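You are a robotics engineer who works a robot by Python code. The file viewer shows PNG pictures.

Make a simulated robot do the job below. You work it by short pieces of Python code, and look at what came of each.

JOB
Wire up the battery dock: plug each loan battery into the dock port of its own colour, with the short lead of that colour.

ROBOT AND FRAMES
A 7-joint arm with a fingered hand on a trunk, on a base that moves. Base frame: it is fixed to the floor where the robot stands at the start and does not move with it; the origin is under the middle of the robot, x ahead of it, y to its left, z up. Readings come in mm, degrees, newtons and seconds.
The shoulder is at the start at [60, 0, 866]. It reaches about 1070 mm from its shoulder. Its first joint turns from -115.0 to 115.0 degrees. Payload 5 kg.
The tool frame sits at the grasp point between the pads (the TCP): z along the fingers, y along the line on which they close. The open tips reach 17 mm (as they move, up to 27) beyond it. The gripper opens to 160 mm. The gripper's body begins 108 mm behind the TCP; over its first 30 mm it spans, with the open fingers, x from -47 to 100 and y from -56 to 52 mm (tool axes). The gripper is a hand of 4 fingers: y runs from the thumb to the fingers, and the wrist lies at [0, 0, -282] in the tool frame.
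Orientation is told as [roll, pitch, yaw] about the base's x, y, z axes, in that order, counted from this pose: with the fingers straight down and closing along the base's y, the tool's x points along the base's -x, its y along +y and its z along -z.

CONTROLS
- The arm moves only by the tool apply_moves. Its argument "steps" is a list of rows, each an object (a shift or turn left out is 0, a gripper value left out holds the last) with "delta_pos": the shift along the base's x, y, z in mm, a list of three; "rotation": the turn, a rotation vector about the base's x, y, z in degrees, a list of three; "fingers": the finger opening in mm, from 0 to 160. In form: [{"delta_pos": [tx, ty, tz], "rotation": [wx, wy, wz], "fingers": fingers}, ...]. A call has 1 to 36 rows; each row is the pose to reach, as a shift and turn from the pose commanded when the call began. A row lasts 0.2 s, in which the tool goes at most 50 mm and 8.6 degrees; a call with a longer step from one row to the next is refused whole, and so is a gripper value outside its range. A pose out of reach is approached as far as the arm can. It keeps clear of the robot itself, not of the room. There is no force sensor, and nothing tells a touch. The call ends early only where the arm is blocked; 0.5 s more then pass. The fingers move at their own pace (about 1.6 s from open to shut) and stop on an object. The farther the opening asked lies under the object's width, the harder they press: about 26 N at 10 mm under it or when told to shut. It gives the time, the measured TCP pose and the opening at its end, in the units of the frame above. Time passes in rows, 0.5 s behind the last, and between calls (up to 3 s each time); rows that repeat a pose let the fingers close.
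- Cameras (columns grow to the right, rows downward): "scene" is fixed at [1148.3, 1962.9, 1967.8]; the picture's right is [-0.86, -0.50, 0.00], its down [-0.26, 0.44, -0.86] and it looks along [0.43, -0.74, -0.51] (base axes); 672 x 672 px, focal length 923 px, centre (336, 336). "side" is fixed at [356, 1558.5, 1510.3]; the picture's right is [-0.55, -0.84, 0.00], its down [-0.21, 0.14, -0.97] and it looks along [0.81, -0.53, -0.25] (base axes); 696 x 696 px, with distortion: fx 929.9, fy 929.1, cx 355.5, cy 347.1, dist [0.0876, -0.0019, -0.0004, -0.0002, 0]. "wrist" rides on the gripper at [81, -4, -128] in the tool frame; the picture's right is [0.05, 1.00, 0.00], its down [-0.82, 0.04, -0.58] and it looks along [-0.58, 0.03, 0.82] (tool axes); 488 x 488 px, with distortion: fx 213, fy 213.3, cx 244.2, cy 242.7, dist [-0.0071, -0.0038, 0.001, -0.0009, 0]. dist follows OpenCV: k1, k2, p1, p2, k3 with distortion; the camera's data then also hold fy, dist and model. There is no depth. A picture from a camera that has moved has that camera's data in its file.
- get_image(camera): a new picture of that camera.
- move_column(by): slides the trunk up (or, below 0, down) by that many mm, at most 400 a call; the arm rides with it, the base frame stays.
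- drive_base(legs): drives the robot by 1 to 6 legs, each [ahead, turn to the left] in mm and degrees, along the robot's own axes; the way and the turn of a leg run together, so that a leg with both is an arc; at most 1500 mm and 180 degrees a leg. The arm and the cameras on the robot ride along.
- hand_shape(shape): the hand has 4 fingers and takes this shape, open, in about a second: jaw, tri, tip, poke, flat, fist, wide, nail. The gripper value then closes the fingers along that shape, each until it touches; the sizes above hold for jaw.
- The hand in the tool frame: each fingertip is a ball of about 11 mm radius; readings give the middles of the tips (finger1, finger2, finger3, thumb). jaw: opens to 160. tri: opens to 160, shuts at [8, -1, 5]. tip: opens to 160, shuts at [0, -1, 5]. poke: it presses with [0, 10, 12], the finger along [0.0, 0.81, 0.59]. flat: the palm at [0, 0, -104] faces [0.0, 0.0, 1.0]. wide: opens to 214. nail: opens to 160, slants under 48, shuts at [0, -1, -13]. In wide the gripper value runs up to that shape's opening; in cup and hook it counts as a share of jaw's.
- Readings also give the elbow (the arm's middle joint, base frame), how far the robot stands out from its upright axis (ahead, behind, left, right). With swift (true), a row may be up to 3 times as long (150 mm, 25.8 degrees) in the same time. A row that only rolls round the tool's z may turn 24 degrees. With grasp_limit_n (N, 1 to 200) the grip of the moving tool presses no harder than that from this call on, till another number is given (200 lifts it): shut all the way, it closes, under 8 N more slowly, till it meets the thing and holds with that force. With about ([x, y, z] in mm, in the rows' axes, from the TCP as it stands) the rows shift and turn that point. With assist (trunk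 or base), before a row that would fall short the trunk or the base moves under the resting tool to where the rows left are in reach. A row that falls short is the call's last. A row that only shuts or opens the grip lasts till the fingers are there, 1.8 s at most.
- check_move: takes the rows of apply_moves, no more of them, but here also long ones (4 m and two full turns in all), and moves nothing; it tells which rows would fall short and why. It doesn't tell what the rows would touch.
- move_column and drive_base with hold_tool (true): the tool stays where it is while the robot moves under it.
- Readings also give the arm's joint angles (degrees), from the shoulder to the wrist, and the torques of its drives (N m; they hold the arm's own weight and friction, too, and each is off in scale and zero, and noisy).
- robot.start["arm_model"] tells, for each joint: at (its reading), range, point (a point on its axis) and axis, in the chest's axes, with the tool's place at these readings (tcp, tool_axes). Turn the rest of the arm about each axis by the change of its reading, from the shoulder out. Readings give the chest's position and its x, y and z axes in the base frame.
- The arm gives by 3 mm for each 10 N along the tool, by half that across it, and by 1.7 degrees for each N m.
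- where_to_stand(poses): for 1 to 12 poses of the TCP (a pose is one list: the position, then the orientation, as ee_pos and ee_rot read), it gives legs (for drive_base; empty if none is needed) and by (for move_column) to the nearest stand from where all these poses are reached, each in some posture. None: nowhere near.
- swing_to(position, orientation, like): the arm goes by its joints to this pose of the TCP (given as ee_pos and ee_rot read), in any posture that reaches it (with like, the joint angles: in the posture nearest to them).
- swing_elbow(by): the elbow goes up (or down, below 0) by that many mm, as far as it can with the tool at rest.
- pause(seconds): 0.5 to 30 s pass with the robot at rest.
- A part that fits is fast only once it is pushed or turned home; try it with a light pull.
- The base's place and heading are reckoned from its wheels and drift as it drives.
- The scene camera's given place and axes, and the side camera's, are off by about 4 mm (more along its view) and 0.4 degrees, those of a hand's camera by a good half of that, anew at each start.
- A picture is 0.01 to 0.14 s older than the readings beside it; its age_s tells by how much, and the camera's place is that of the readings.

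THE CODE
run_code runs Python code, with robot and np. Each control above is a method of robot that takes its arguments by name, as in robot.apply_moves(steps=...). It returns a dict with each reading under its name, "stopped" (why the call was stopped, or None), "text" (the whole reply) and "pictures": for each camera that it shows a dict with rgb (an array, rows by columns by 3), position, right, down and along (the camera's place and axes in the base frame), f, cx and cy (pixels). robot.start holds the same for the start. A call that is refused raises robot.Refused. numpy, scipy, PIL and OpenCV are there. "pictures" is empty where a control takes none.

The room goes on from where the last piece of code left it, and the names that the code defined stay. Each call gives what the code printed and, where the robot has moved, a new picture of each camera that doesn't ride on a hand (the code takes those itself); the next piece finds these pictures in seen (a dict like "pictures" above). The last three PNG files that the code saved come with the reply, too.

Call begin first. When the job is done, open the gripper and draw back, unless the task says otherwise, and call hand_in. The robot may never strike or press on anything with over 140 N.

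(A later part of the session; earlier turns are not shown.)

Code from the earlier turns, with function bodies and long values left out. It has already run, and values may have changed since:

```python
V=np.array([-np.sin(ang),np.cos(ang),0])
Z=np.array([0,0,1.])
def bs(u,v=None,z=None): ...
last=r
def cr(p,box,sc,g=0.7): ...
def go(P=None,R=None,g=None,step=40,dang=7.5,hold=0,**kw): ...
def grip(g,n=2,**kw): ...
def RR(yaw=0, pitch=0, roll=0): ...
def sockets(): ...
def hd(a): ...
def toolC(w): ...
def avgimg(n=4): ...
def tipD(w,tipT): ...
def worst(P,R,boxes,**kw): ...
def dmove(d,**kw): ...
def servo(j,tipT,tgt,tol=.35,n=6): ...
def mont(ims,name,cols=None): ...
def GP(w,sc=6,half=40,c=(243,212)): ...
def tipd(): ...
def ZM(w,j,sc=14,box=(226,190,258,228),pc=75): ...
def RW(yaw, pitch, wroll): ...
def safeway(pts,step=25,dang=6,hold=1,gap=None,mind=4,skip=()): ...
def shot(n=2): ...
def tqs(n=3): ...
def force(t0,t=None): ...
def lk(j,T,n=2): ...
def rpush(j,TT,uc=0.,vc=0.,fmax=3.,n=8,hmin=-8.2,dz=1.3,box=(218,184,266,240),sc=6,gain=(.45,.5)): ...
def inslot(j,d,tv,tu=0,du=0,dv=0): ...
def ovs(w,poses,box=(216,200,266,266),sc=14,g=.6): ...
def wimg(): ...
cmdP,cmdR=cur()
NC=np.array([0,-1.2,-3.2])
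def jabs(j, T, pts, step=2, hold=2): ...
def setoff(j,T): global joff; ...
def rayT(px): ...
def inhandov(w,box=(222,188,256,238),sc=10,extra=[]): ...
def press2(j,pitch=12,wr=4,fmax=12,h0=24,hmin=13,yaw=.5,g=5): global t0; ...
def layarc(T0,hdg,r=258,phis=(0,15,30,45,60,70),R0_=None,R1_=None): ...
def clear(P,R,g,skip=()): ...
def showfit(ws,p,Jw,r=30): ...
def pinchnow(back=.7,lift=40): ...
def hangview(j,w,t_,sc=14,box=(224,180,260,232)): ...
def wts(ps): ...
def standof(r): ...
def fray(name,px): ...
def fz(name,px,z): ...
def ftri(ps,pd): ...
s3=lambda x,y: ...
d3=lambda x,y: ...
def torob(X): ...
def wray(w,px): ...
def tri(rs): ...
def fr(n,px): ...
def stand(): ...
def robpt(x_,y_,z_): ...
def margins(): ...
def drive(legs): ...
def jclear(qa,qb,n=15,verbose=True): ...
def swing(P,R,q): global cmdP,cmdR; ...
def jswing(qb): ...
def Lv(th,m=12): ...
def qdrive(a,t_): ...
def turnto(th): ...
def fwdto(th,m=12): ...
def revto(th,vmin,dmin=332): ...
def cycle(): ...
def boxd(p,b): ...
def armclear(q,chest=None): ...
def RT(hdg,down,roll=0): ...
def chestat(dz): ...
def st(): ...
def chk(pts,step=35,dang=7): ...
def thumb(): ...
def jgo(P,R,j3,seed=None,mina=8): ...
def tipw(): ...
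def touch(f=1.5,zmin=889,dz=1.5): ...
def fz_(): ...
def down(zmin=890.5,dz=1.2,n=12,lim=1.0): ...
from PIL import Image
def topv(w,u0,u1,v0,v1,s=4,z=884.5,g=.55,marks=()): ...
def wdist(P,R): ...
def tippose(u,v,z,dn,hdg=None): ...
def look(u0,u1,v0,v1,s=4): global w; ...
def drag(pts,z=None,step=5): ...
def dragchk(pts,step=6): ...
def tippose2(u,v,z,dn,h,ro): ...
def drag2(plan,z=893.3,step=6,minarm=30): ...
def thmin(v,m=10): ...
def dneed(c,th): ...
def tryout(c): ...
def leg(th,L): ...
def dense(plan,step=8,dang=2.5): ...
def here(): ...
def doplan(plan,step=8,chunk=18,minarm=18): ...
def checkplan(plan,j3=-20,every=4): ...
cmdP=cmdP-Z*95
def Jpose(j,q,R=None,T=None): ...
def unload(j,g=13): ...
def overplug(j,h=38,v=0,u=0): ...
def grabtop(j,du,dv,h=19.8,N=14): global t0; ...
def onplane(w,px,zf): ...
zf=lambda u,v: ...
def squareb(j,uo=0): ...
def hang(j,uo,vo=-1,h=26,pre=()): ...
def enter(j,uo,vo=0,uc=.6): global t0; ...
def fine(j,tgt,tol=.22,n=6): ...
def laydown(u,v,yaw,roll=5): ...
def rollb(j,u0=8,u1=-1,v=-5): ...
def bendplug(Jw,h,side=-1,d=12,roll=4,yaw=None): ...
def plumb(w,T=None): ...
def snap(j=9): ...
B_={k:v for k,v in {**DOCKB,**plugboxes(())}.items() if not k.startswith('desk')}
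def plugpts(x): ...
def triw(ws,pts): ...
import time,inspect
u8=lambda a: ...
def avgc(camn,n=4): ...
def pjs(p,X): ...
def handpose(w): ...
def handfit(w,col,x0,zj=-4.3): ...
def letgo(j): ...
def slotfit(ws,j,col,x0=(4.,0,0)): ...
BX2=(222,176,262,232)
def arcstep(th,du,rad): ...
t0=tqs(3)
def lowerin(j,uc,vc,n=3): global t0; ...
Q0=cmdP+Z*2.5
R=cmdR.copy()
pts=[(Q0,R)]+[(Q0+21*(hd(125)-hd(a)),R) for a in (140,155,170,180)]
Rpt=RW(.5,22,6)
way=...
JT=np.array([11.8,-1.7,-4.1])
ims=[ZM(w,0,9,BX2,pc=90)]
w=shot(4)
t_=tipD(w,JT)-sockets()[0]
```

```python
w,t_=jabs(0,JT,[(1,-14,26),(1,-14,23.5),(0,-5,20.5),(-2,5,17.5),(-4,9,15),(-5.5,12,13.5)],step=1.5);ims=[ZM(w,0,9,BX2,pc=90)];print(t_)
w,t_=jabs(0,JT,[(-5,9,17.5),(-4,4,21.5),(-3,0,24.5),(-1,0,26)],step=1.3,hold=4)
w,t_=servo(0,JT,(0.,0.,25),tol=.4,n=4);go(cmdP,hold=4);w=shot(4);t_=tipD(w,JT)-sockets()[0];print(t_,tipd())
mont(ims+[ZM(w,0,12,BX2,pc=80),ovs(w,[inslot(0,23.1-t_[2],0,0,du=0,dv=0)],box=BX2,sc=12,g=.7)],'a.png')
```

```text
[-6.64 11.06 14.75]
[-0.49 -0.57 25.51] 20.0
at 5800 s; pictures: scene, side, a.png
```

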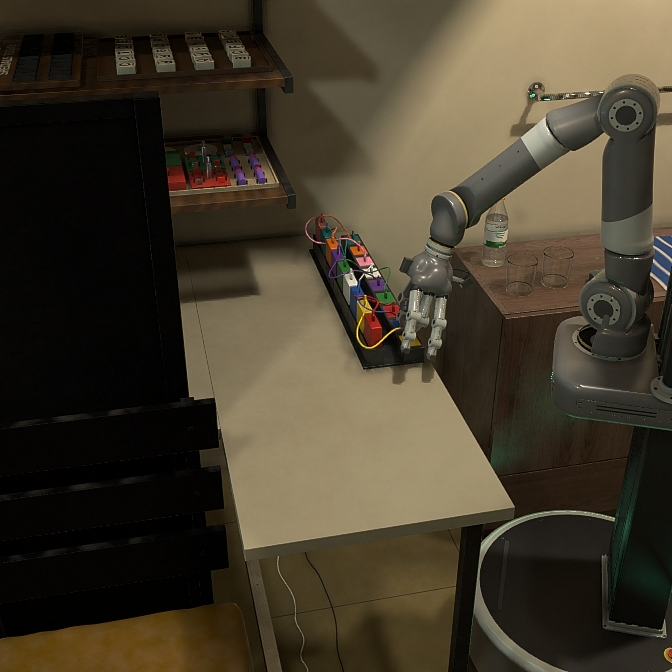

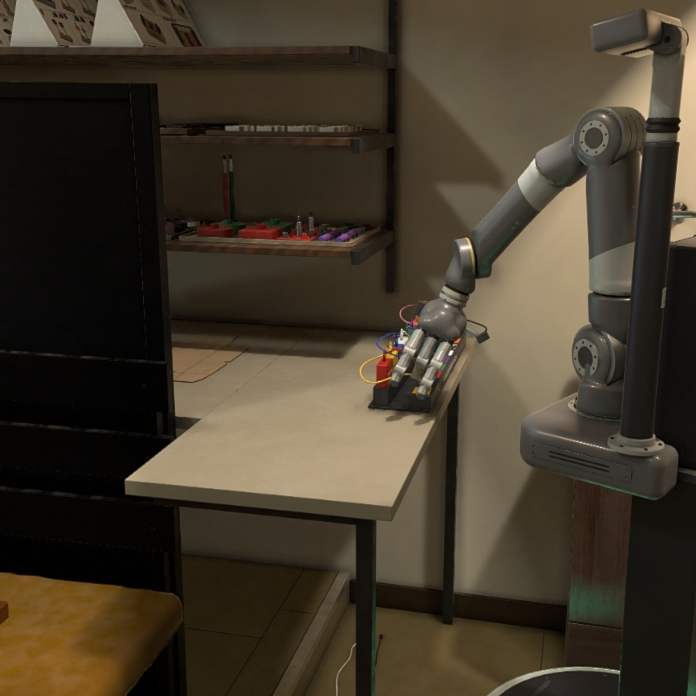

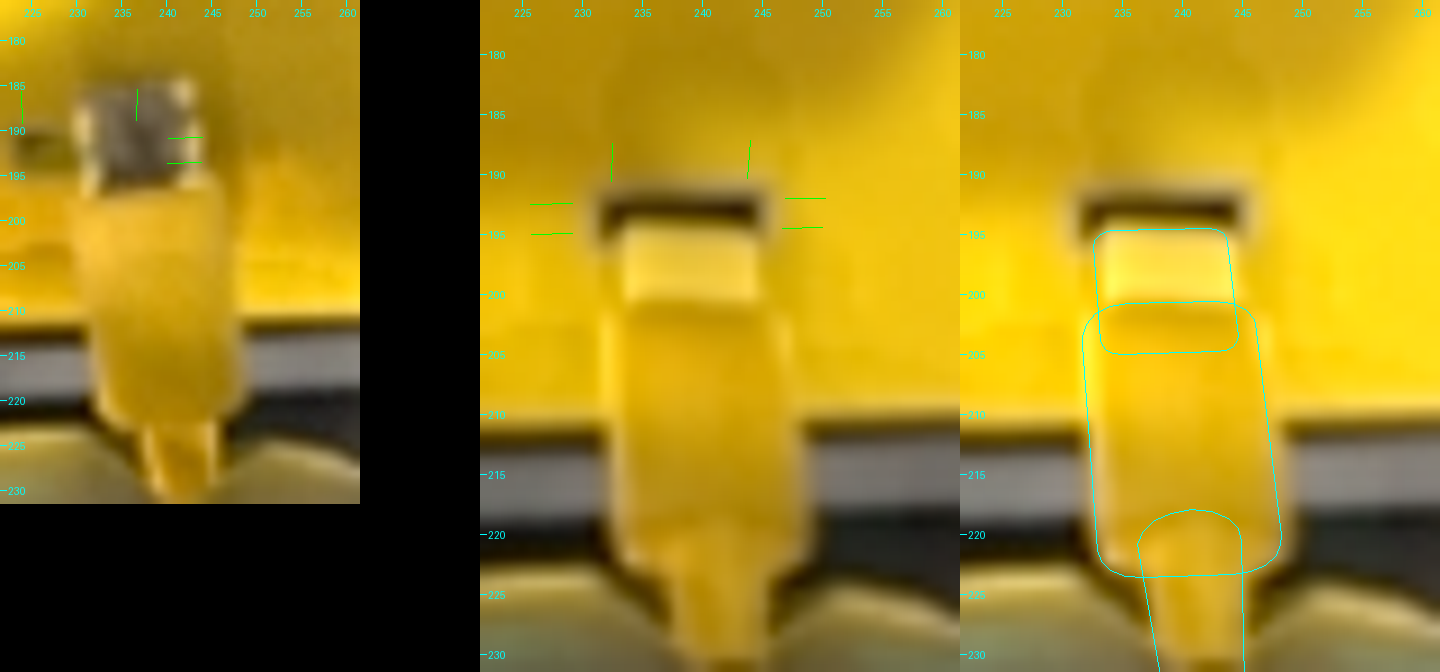

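```python
lowerin(0,.05,.05)
```

```text
[ 0.65  0.34 24.16]
[-0.61 -0.26 22.9 ] [ 0.16  0.37 -0.92]
[-0.95 -1.37 22.13] [-0.09 -0.34 -0.11]
[ 0.42 -0.54 21.43] [ 0.15 -1.05 -0.95]
at 5806 s; pictures: scene, side, a.png
```

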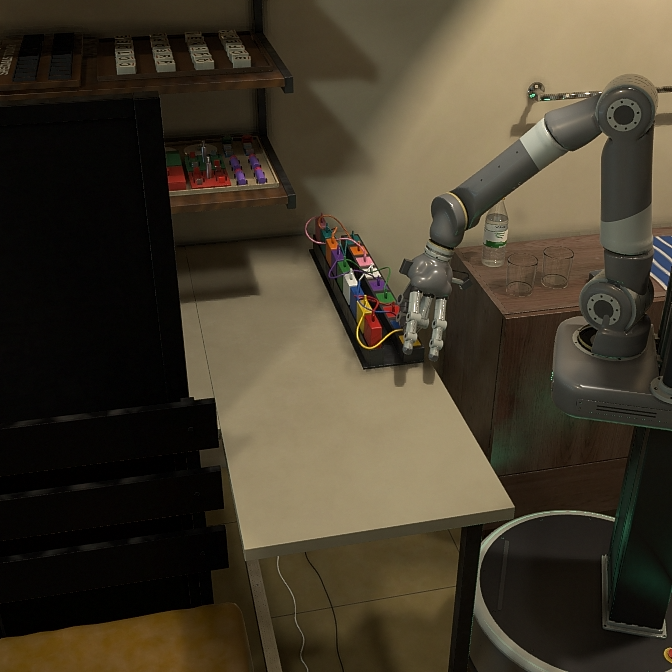

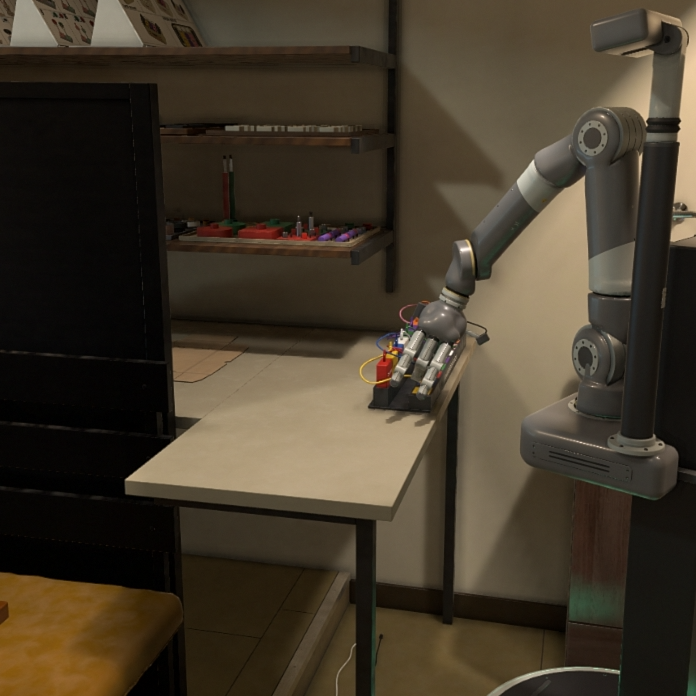

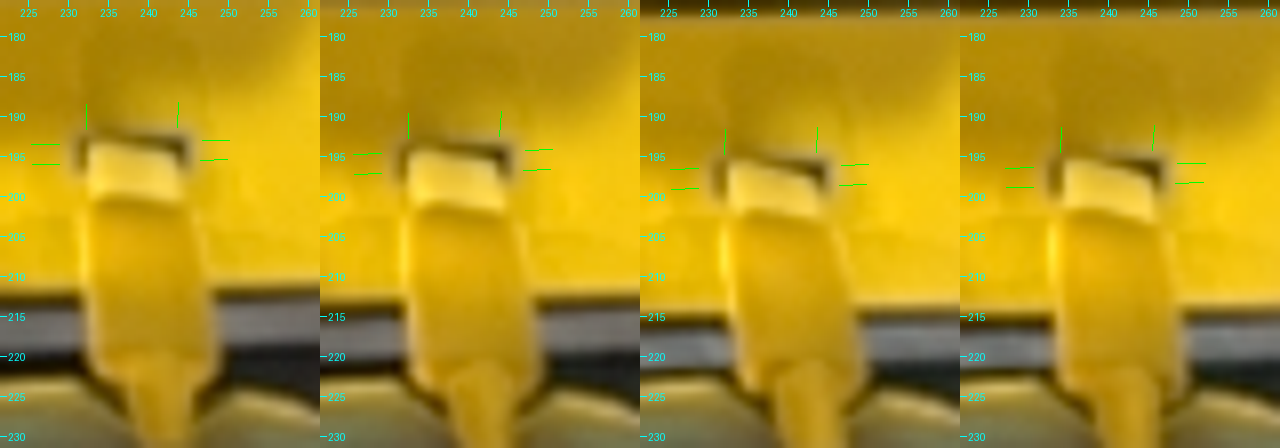

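```python
ims=[]
for dv_,yw in ((2.,5),(-3.,9),(1.6,9)):
    J_=cmdP+cmdR@JT+V*dv_;R2=RW(yw,21,6);go(J_-R2@JT,R2,step=.8,dang=1.5,hold=2);w,t_=lk(0,JT,2);print(t_,force(t0),last['joint angles'][6]);ims.append(ZM(w,0,10,BX2,pc=80))
mont(ims,'a.png')
```

```text
[ 0.5   2.47 20.54] [-0.58 -0.94  0.97] -162.1
[ 0.   -0.49 20.49] [-0.32 -2.75  1.8 ] -168.3
[ 0.02  0.24 20.77] [-0.53 -0.96  1.45] -168.2
at 5811 s; pictures: scene, side, a.png
```

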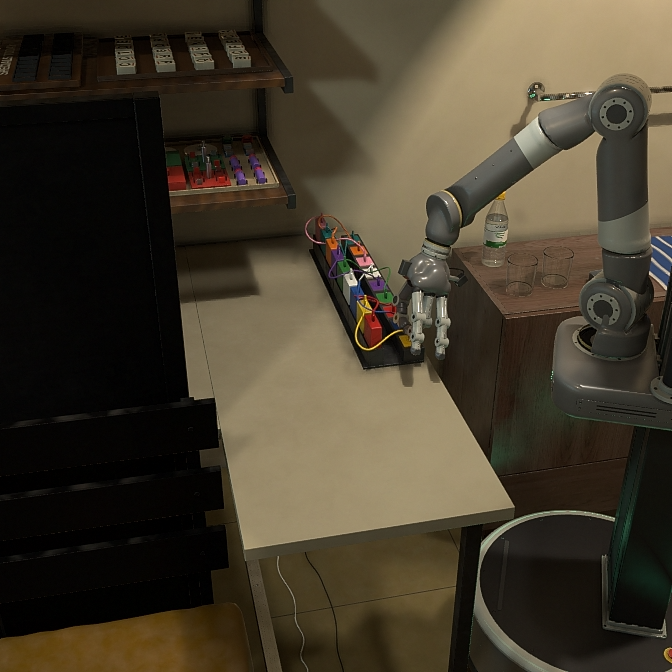

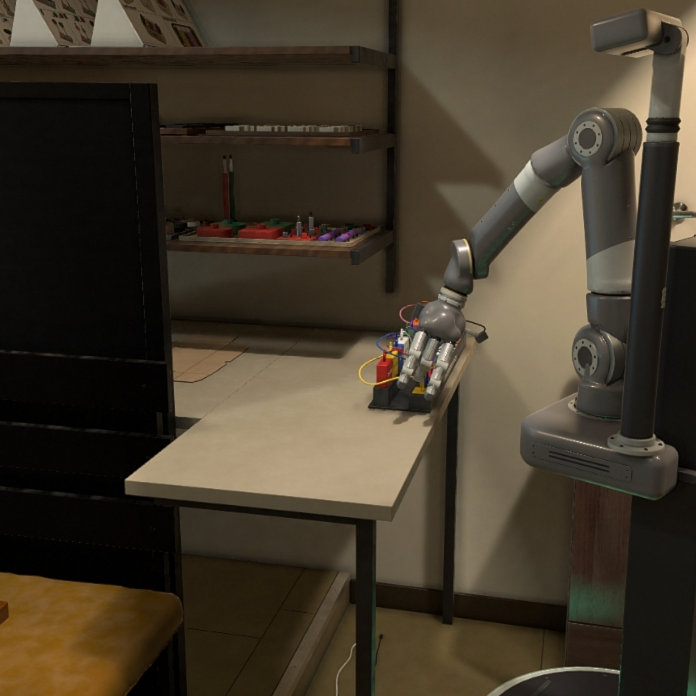

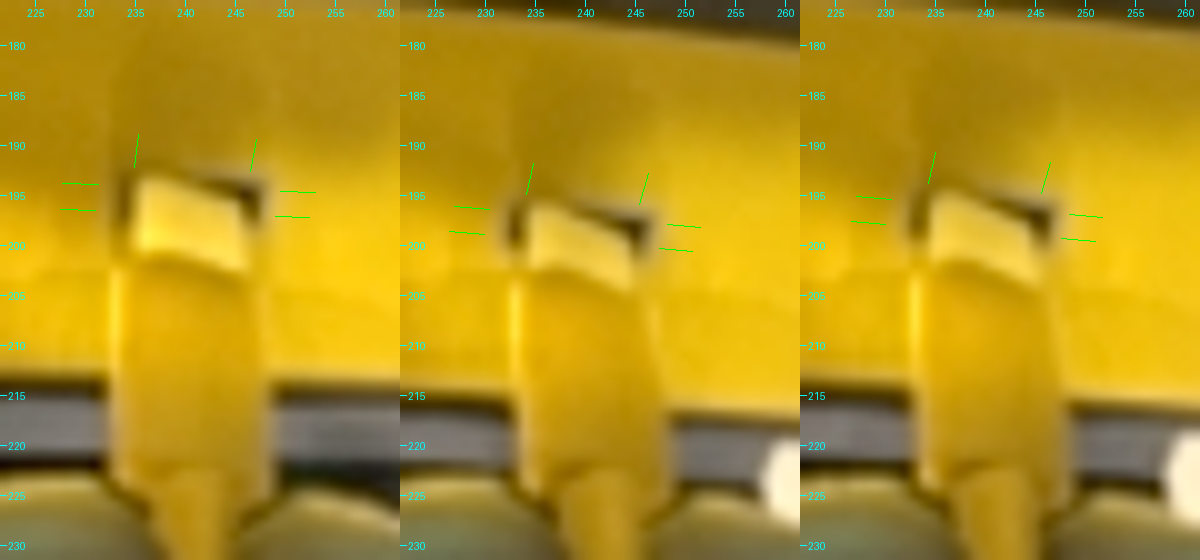

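```python
go(cmdP+Z*5.5,step=1.2,hold=5);w,t_=servo(0,JT,(0.,0.,25.6),tol=.5,n=3);go(cmdP,hold=4);w=shot(4);t_=tipD(w,JT)-sockets()[0];print(t_,tipd())
mont([ZM(w,0,12,BX2,pc=80),ovs(w,[inslot(0,23.1-t_[2],0,0,du=0,dv=0)],box=BX2,sc=12,g=.7)],'a.png')
```

```text
[ 0.25  0.04 25.47] 21.0
at 5816 s; pictures: scene, side, a.png
```

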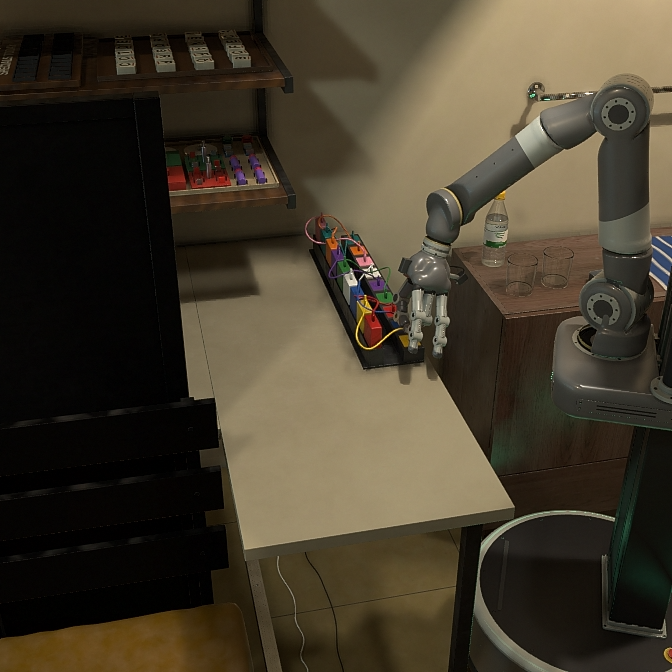

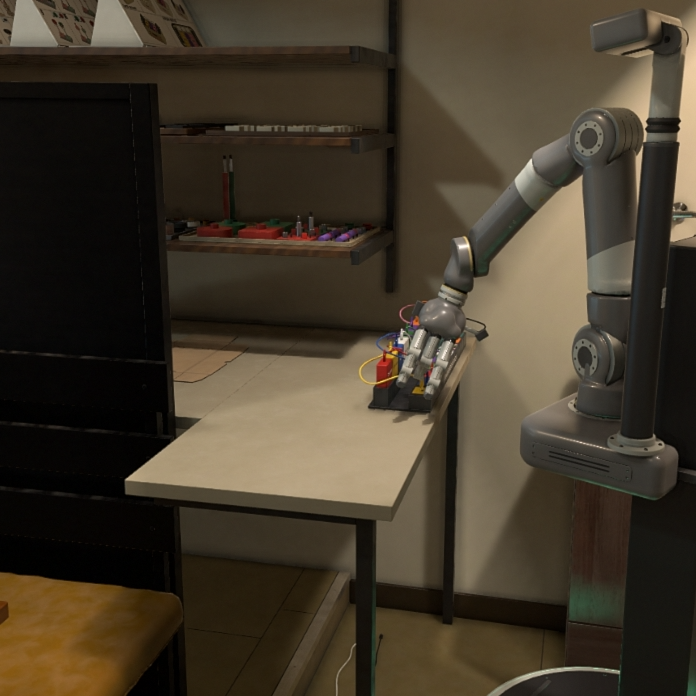

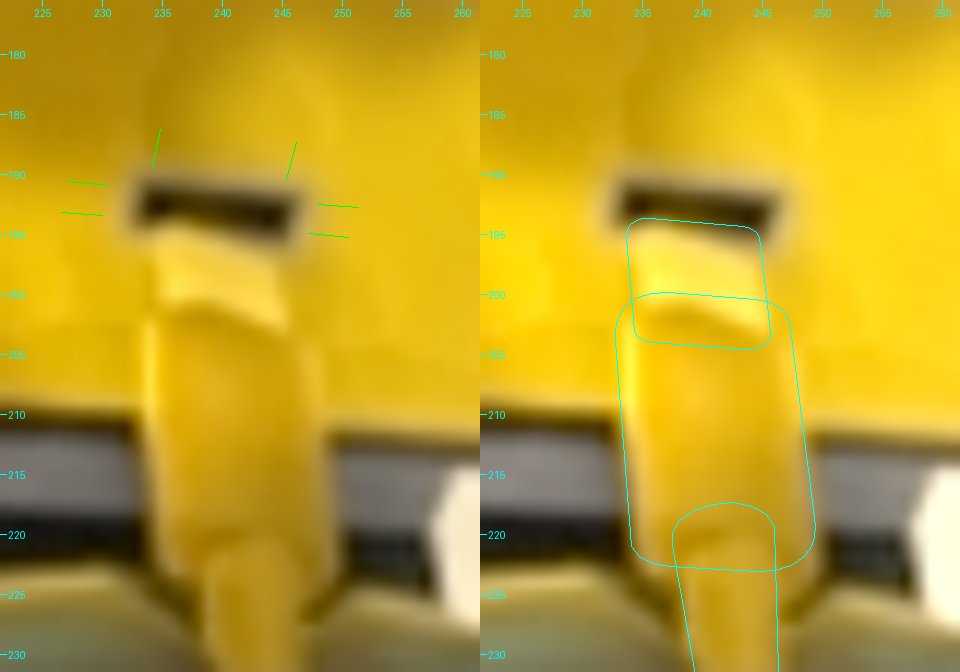

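```python
Rpt=RW(2,22,6);JT=np.array([11.6,-1.5,-4.3])
safeway([Jpose(0,(1,-8,30),R=Rpt,T=JT),Jpose(0,(1,-14,28),R=Rpt,T=JT)],step=2,dang=2,hold=2,skip=(0,));setoff(0,JT)
w,t_=jabs(0,JT,[(1,-14,23.5),(0,-5,20.5),(-2,5,17.5),(-4.5,9,15),(-6.5,12,13.5)],step=1.5);ims=[ZM(w,0,9,BX2,pc=90)];print(t_)
w,t_=jabs(0,JT,[(-6,9,17.5),(-5,4,21.5),(-4,-1,24.5),(-3,-2,27.5),(0,0,27.5)],step=1.3,hold=4)
w,t_=servo(0,JT,(0.,0.,27),tol=.4,n=3);go(cmdP,hold=3);w=shot(4);t_=tipD(w,JT)-sockets()[0];print(t_,tipd())
mont(ims+[ZM(w,0,12,BX2,pc=80),ovs(w,[inslot(0,23.1-t_[2],0,0,du=0,dv=0)],box=BX2,sc=12,g=.7)],'a.png')
```

```text
min dock ('plug1', 20.1, [0, -33, -13]) [ 972.49 1619.75  949.25] furn ('bracket', 272.8, [-20, -26, -145]) [ 969.67 1631.4   947.41]
joff [-0.96 -0.85 -0.25] [  2.04 -13.15  28.29]
[-7.1  11.23 12.4 ]
[ 0.29 -0.19 27.26] 21.0
at 5830 s; pictures: scene, side, a.png
```

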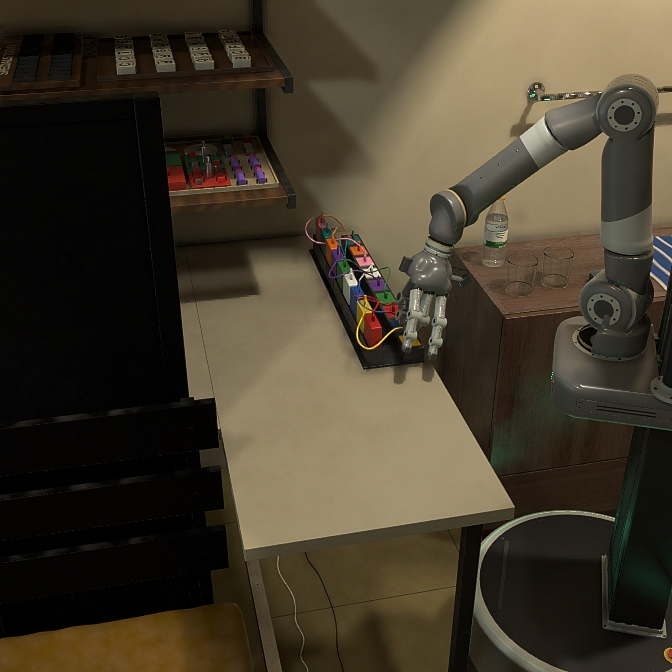

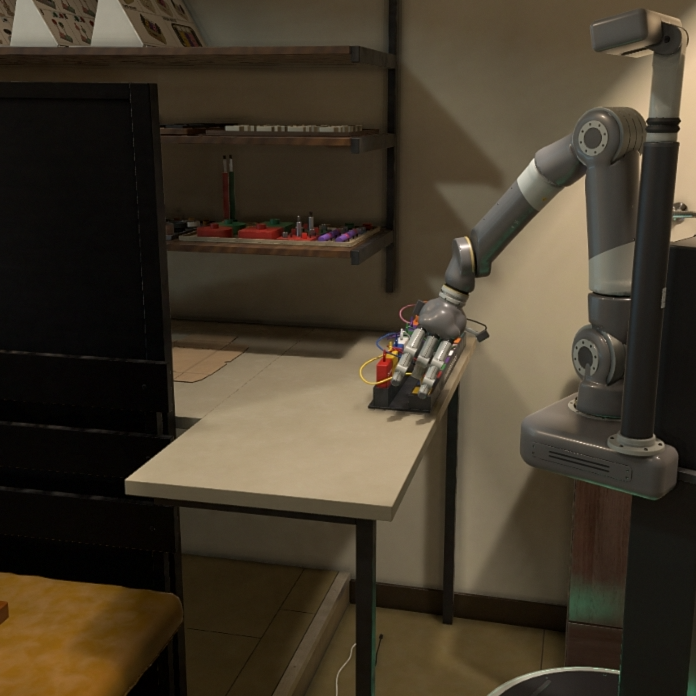

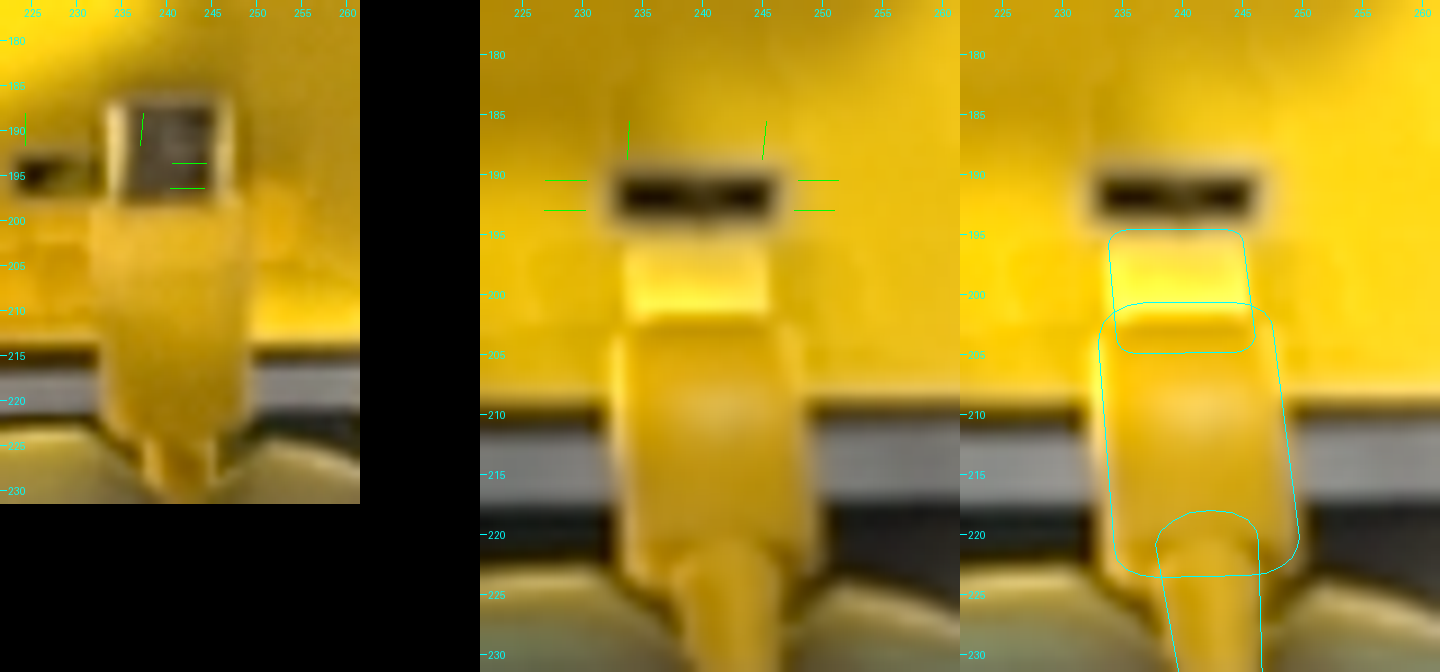

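```python
ims=[];t0=tqs(3);uc,vc=.3,-.25
for k in range(7):
    dmove([(uc-t_[0])*.55,(vc-t_[1])*.55,-.9]);w,t_=lk(0,JT,3);print(t_,force(t0));ims.append(ZM(w,0,7,BX2,pc=80))
    if t_[2]<21.3:break
mont(ims,'a.png')
```

```text
[ 0.33 -0.04 26.07] [-0.15  0.78 -1.1 ]
[ 0.21 -0.09 26.1 ] [-0.14 -0.52  0.06]
[ 0.   -0.75 24.74] [ 0.17 -0.04  0.05]
[ 0.24 -0.7  23.66] [-0.08 -0.01 -0.05]
[ 0.34  0.24 22.84] [-0.14 -1.28  0.17]
[ 0.42  0.29 22.25] [-0.28 -0.91 -1.02]
[ 0.46  0.25 21.79] [-0.49 -1.15 -1.47]
at 5835 s; pictures: scene, side, a.png
```

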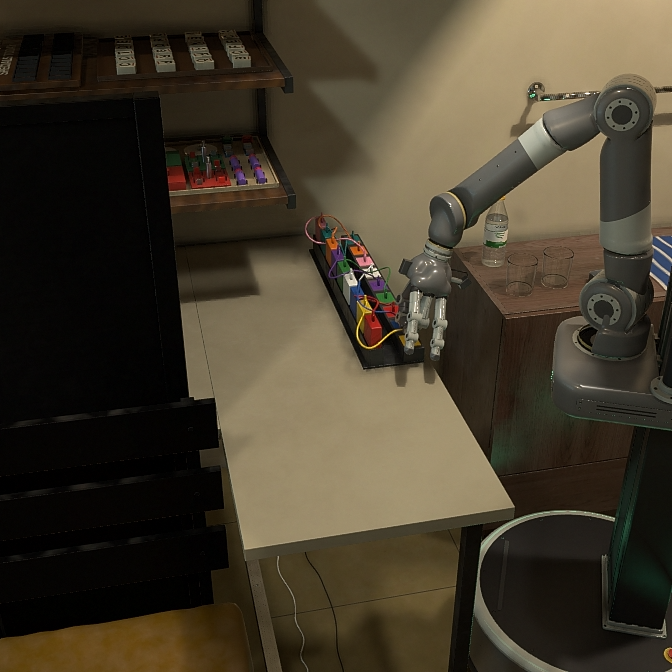

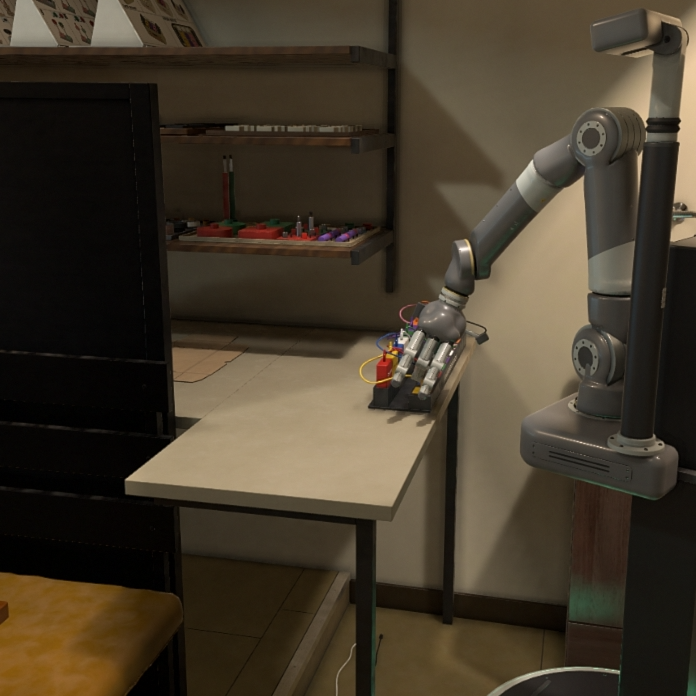

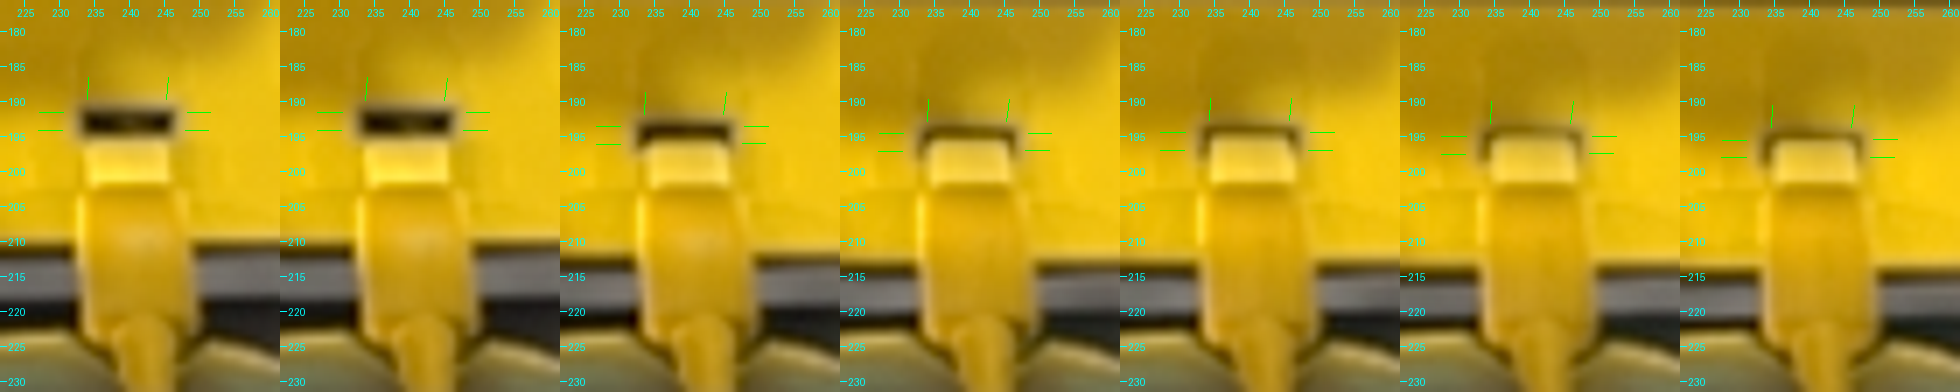

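```python
ims=rpush(0,JT,.3,.1,fmax=8.5,hmin=11,n=9,box=BX2,sc=5);w=shot(3);ims.append(ovs(w,[inslot(0,3,0,0)],box=BX2,sc=5,g=.7));mont(ims,'a.png');Pm,Rm=toolC(w);print(worst(Pm,Rm,B_,gap=2,shut=True,shape='nail'),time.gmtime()[3:6])
```

```text
[ 0.45 -0.65 20.7 ] [-0.42 -0.82 -2.82] 20.6
[ 0.19 -0.32 20.56] [-1.47 -2.53 -2.84] 20.6
[ 0.46  0.09 19.45] [-0.77 -2.1  -4.75] 20.6
[ 0.77  0.31 19.11] [-0.64 -3.12 -4.43] 20.0
[ 0.4   0.41 17.84] [-1.11 -2.2  -6.72] 20.0
[-0.09 -0.39 15.1 ] [ 0.31 -1.18 -4.89] 20.0
[ 0.1  -0.04 14.27] [ 0.71 -2.58 -5.19] 20.0
[ 0.37 -0.13 13.66] [ 0.87 -2.82 -6.56] 20.0
[-0.06  0.1  13.31] [ 0.52 -2.52 -8.27] 20.0
('bar', 9.1, [0, -19, -2]) (13, 49, 21)
at 5841 s; pictures: scene, side, a.png
```

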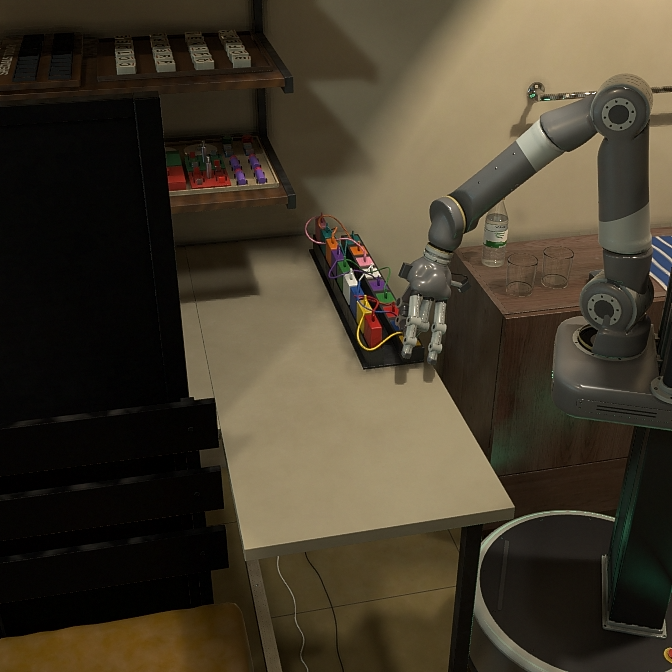

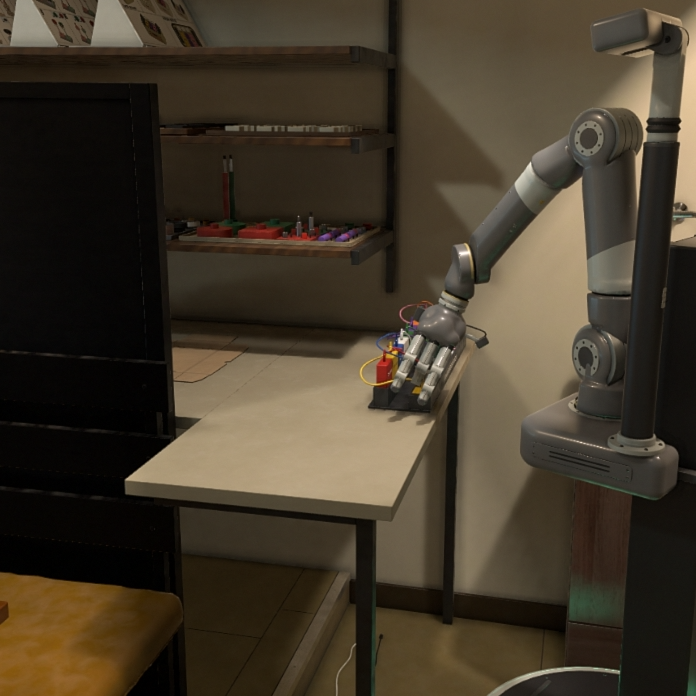

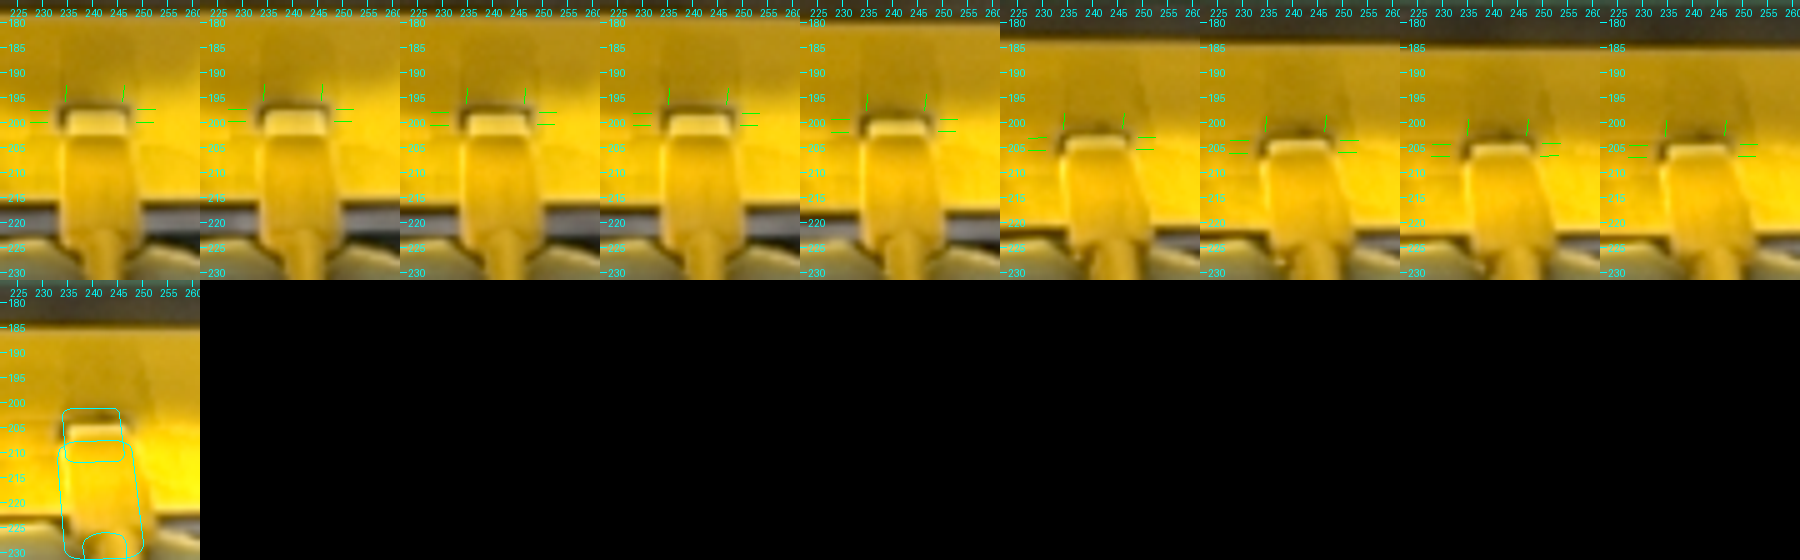

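```python
dmove([1.2,0,0]);ims,w0=letgo(0)
w=overplug(0,36,-1,-1);p,x,J=slotfit([w0,w],0,'yellow',(3.5,0,-3))
mont([ims[2]]+[ovs(w_,[p],box=(216,170,272,244),sc=8,g=.7) for w_ in (w0,w)],'a.png');st()
```

```text
left [ 0.62 -0.41 -3.25]
min dock ('plug1', 18.4, [0, -38, -13]) [ 971.97 1632.21  952.25] furn ('bracket', 255.2, [-20, -26, -145]) [ 970.73 1620.75  959.65]
fit [ 1.25 12.54 -6.19  0.94 -4.02] 78.4
J [-1.4   0.7  21.21]
[  20.6    4.8   18.4  124.8   -5.8   56.5 -139.3] elbow [ 852. 1300. 1451.] arm (np.float64(134.0), 'wrist', 'cords') chest 1068.9
at 5851 s; pictures: scene, side, a.png
```

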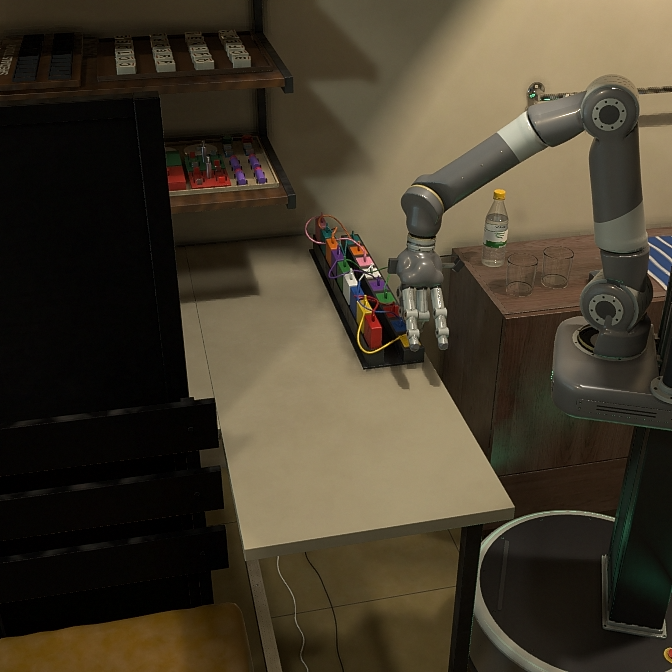

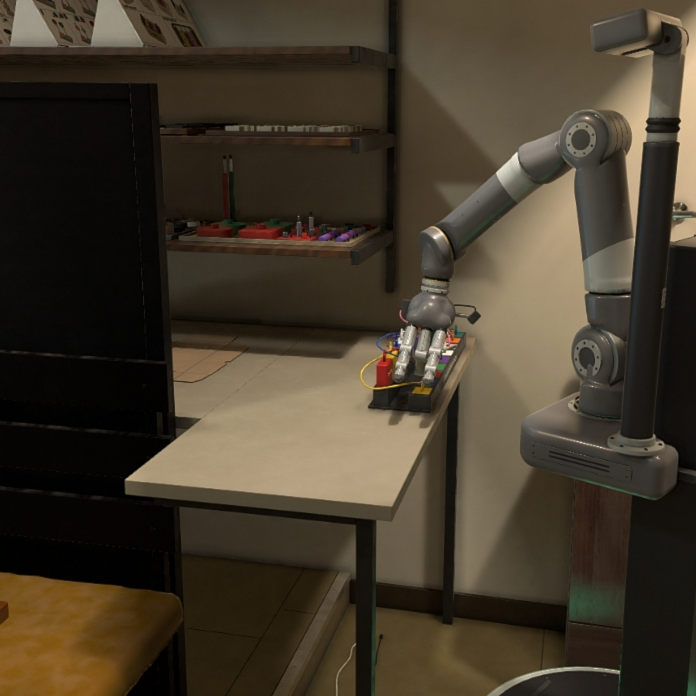

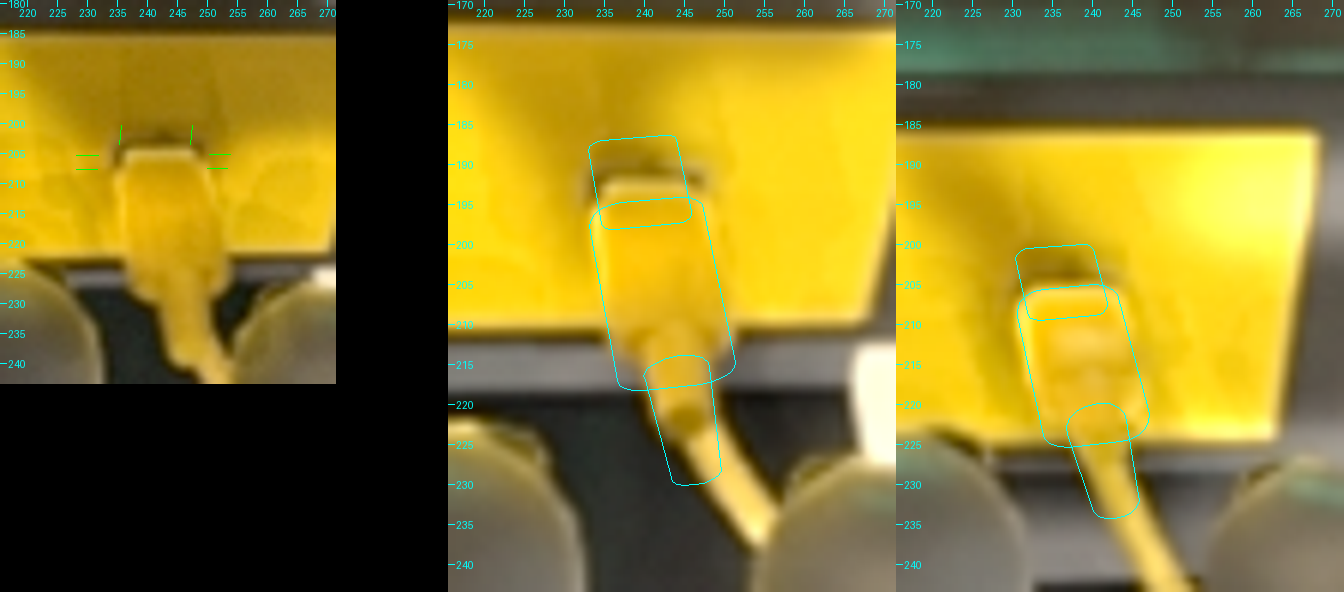

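```python
grabtop(0,-1,-1.6,18.8)
```

```text
[-0.99 -1.89 27.49]
[-0.79 -2.23 19.08]
[-1.32 -1.86 19.01] [-1.82  0.03 -0.33] 25.9
[-1.02 -1.39 18.96] [-0.47  1.45 -3.02] 25.9
[ 0.24  0.04 18.97] [-0.03  1.01 -2.84] 26.8
[ 0.85  0.14 18.65] [ 0.48  1.2  -4.33] 26.8
at 5861 s; pictures: scene, side, a.png
```

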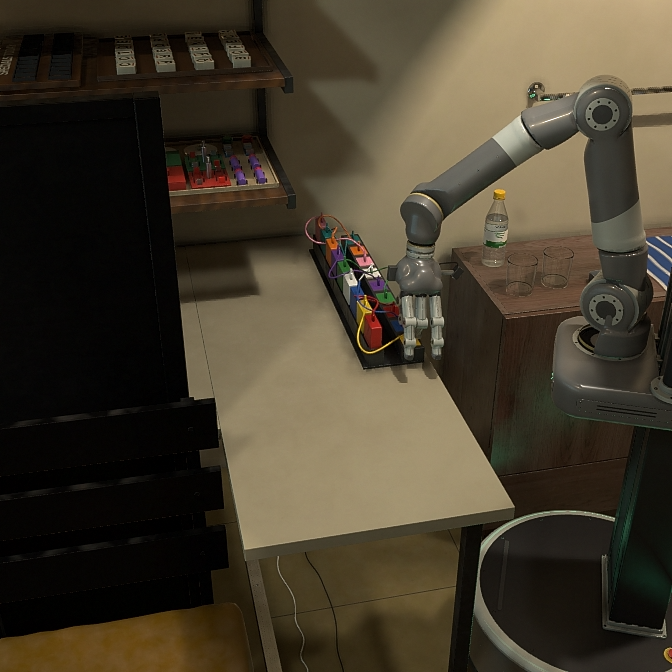

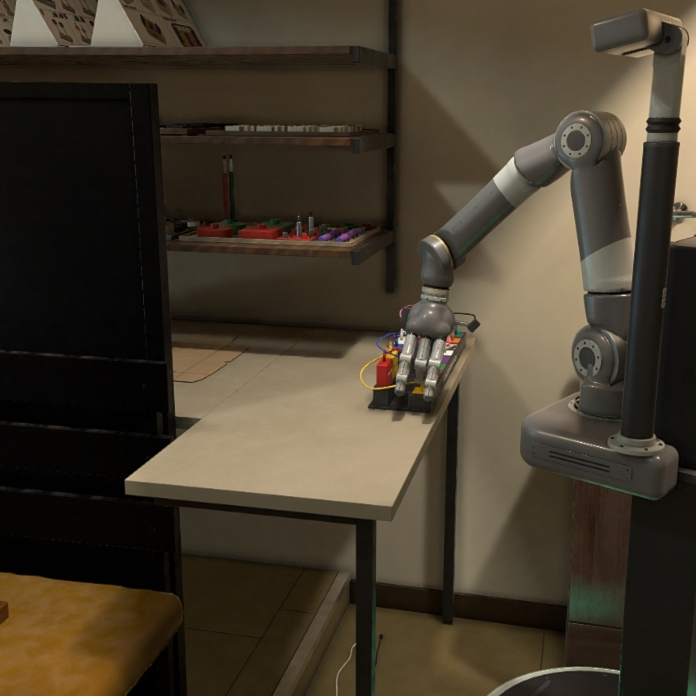

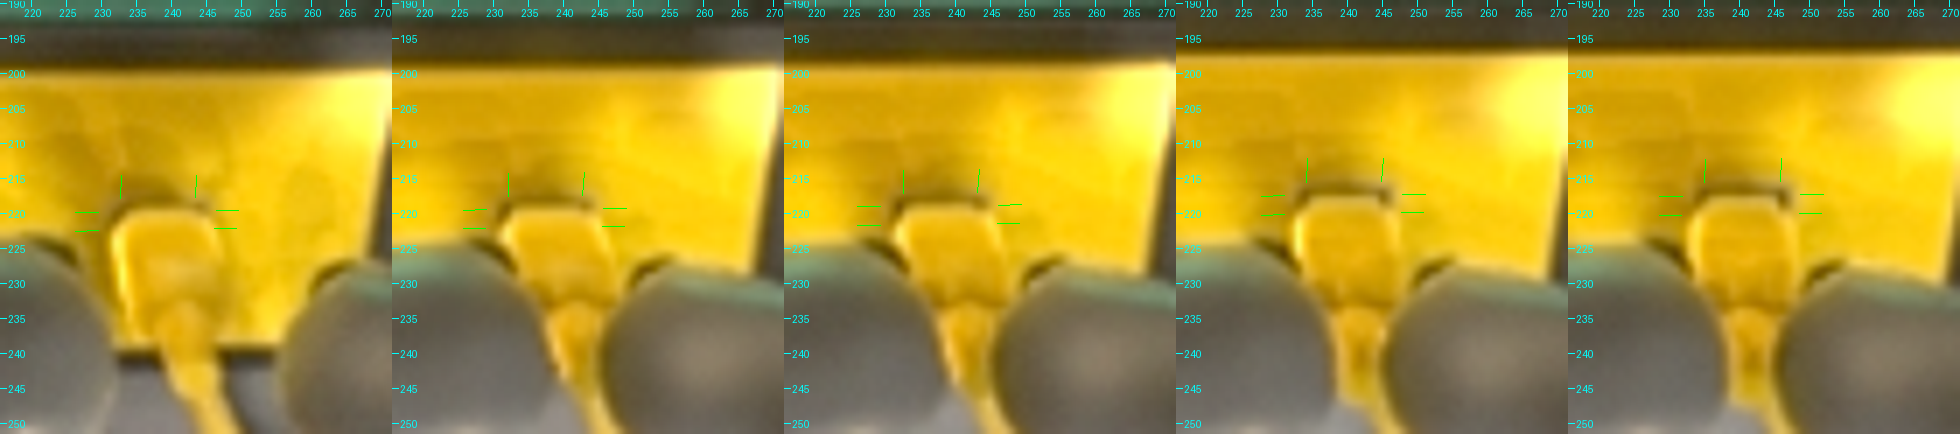

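```python
ims=rpush(0,NC,.6,.1,fmax=12.5,hmin=13.3,n=12,box=(220,200,268,252),sc=5);mont(ims,'a.png')
```

```text
[ 0.86  0.02 18.63] [-0.4   0.76 -5.55] 26.8
[ 0.62  0.53 18.63] [-1.26  1.2  -5.81] 26.8
[ 0.82  0.35 18.3 ] [-1.83  1.24 -8.72] 26.8
[ 0.47  0.96 15.83] [-1.34  2.23 -7.62] 26.8
[ 0.57  0.73 14.79] [-0.44  1.5  -8.97] 26.8
[ 0.62  0.4  14.1 ] [  0.65  -0.37 -10.81] 26.4
[ 0.23 -0.46 12.79] [  0.99  -0.61 -10.76] 26.4
at 5865 s; pictures: scene, side, a.png
```

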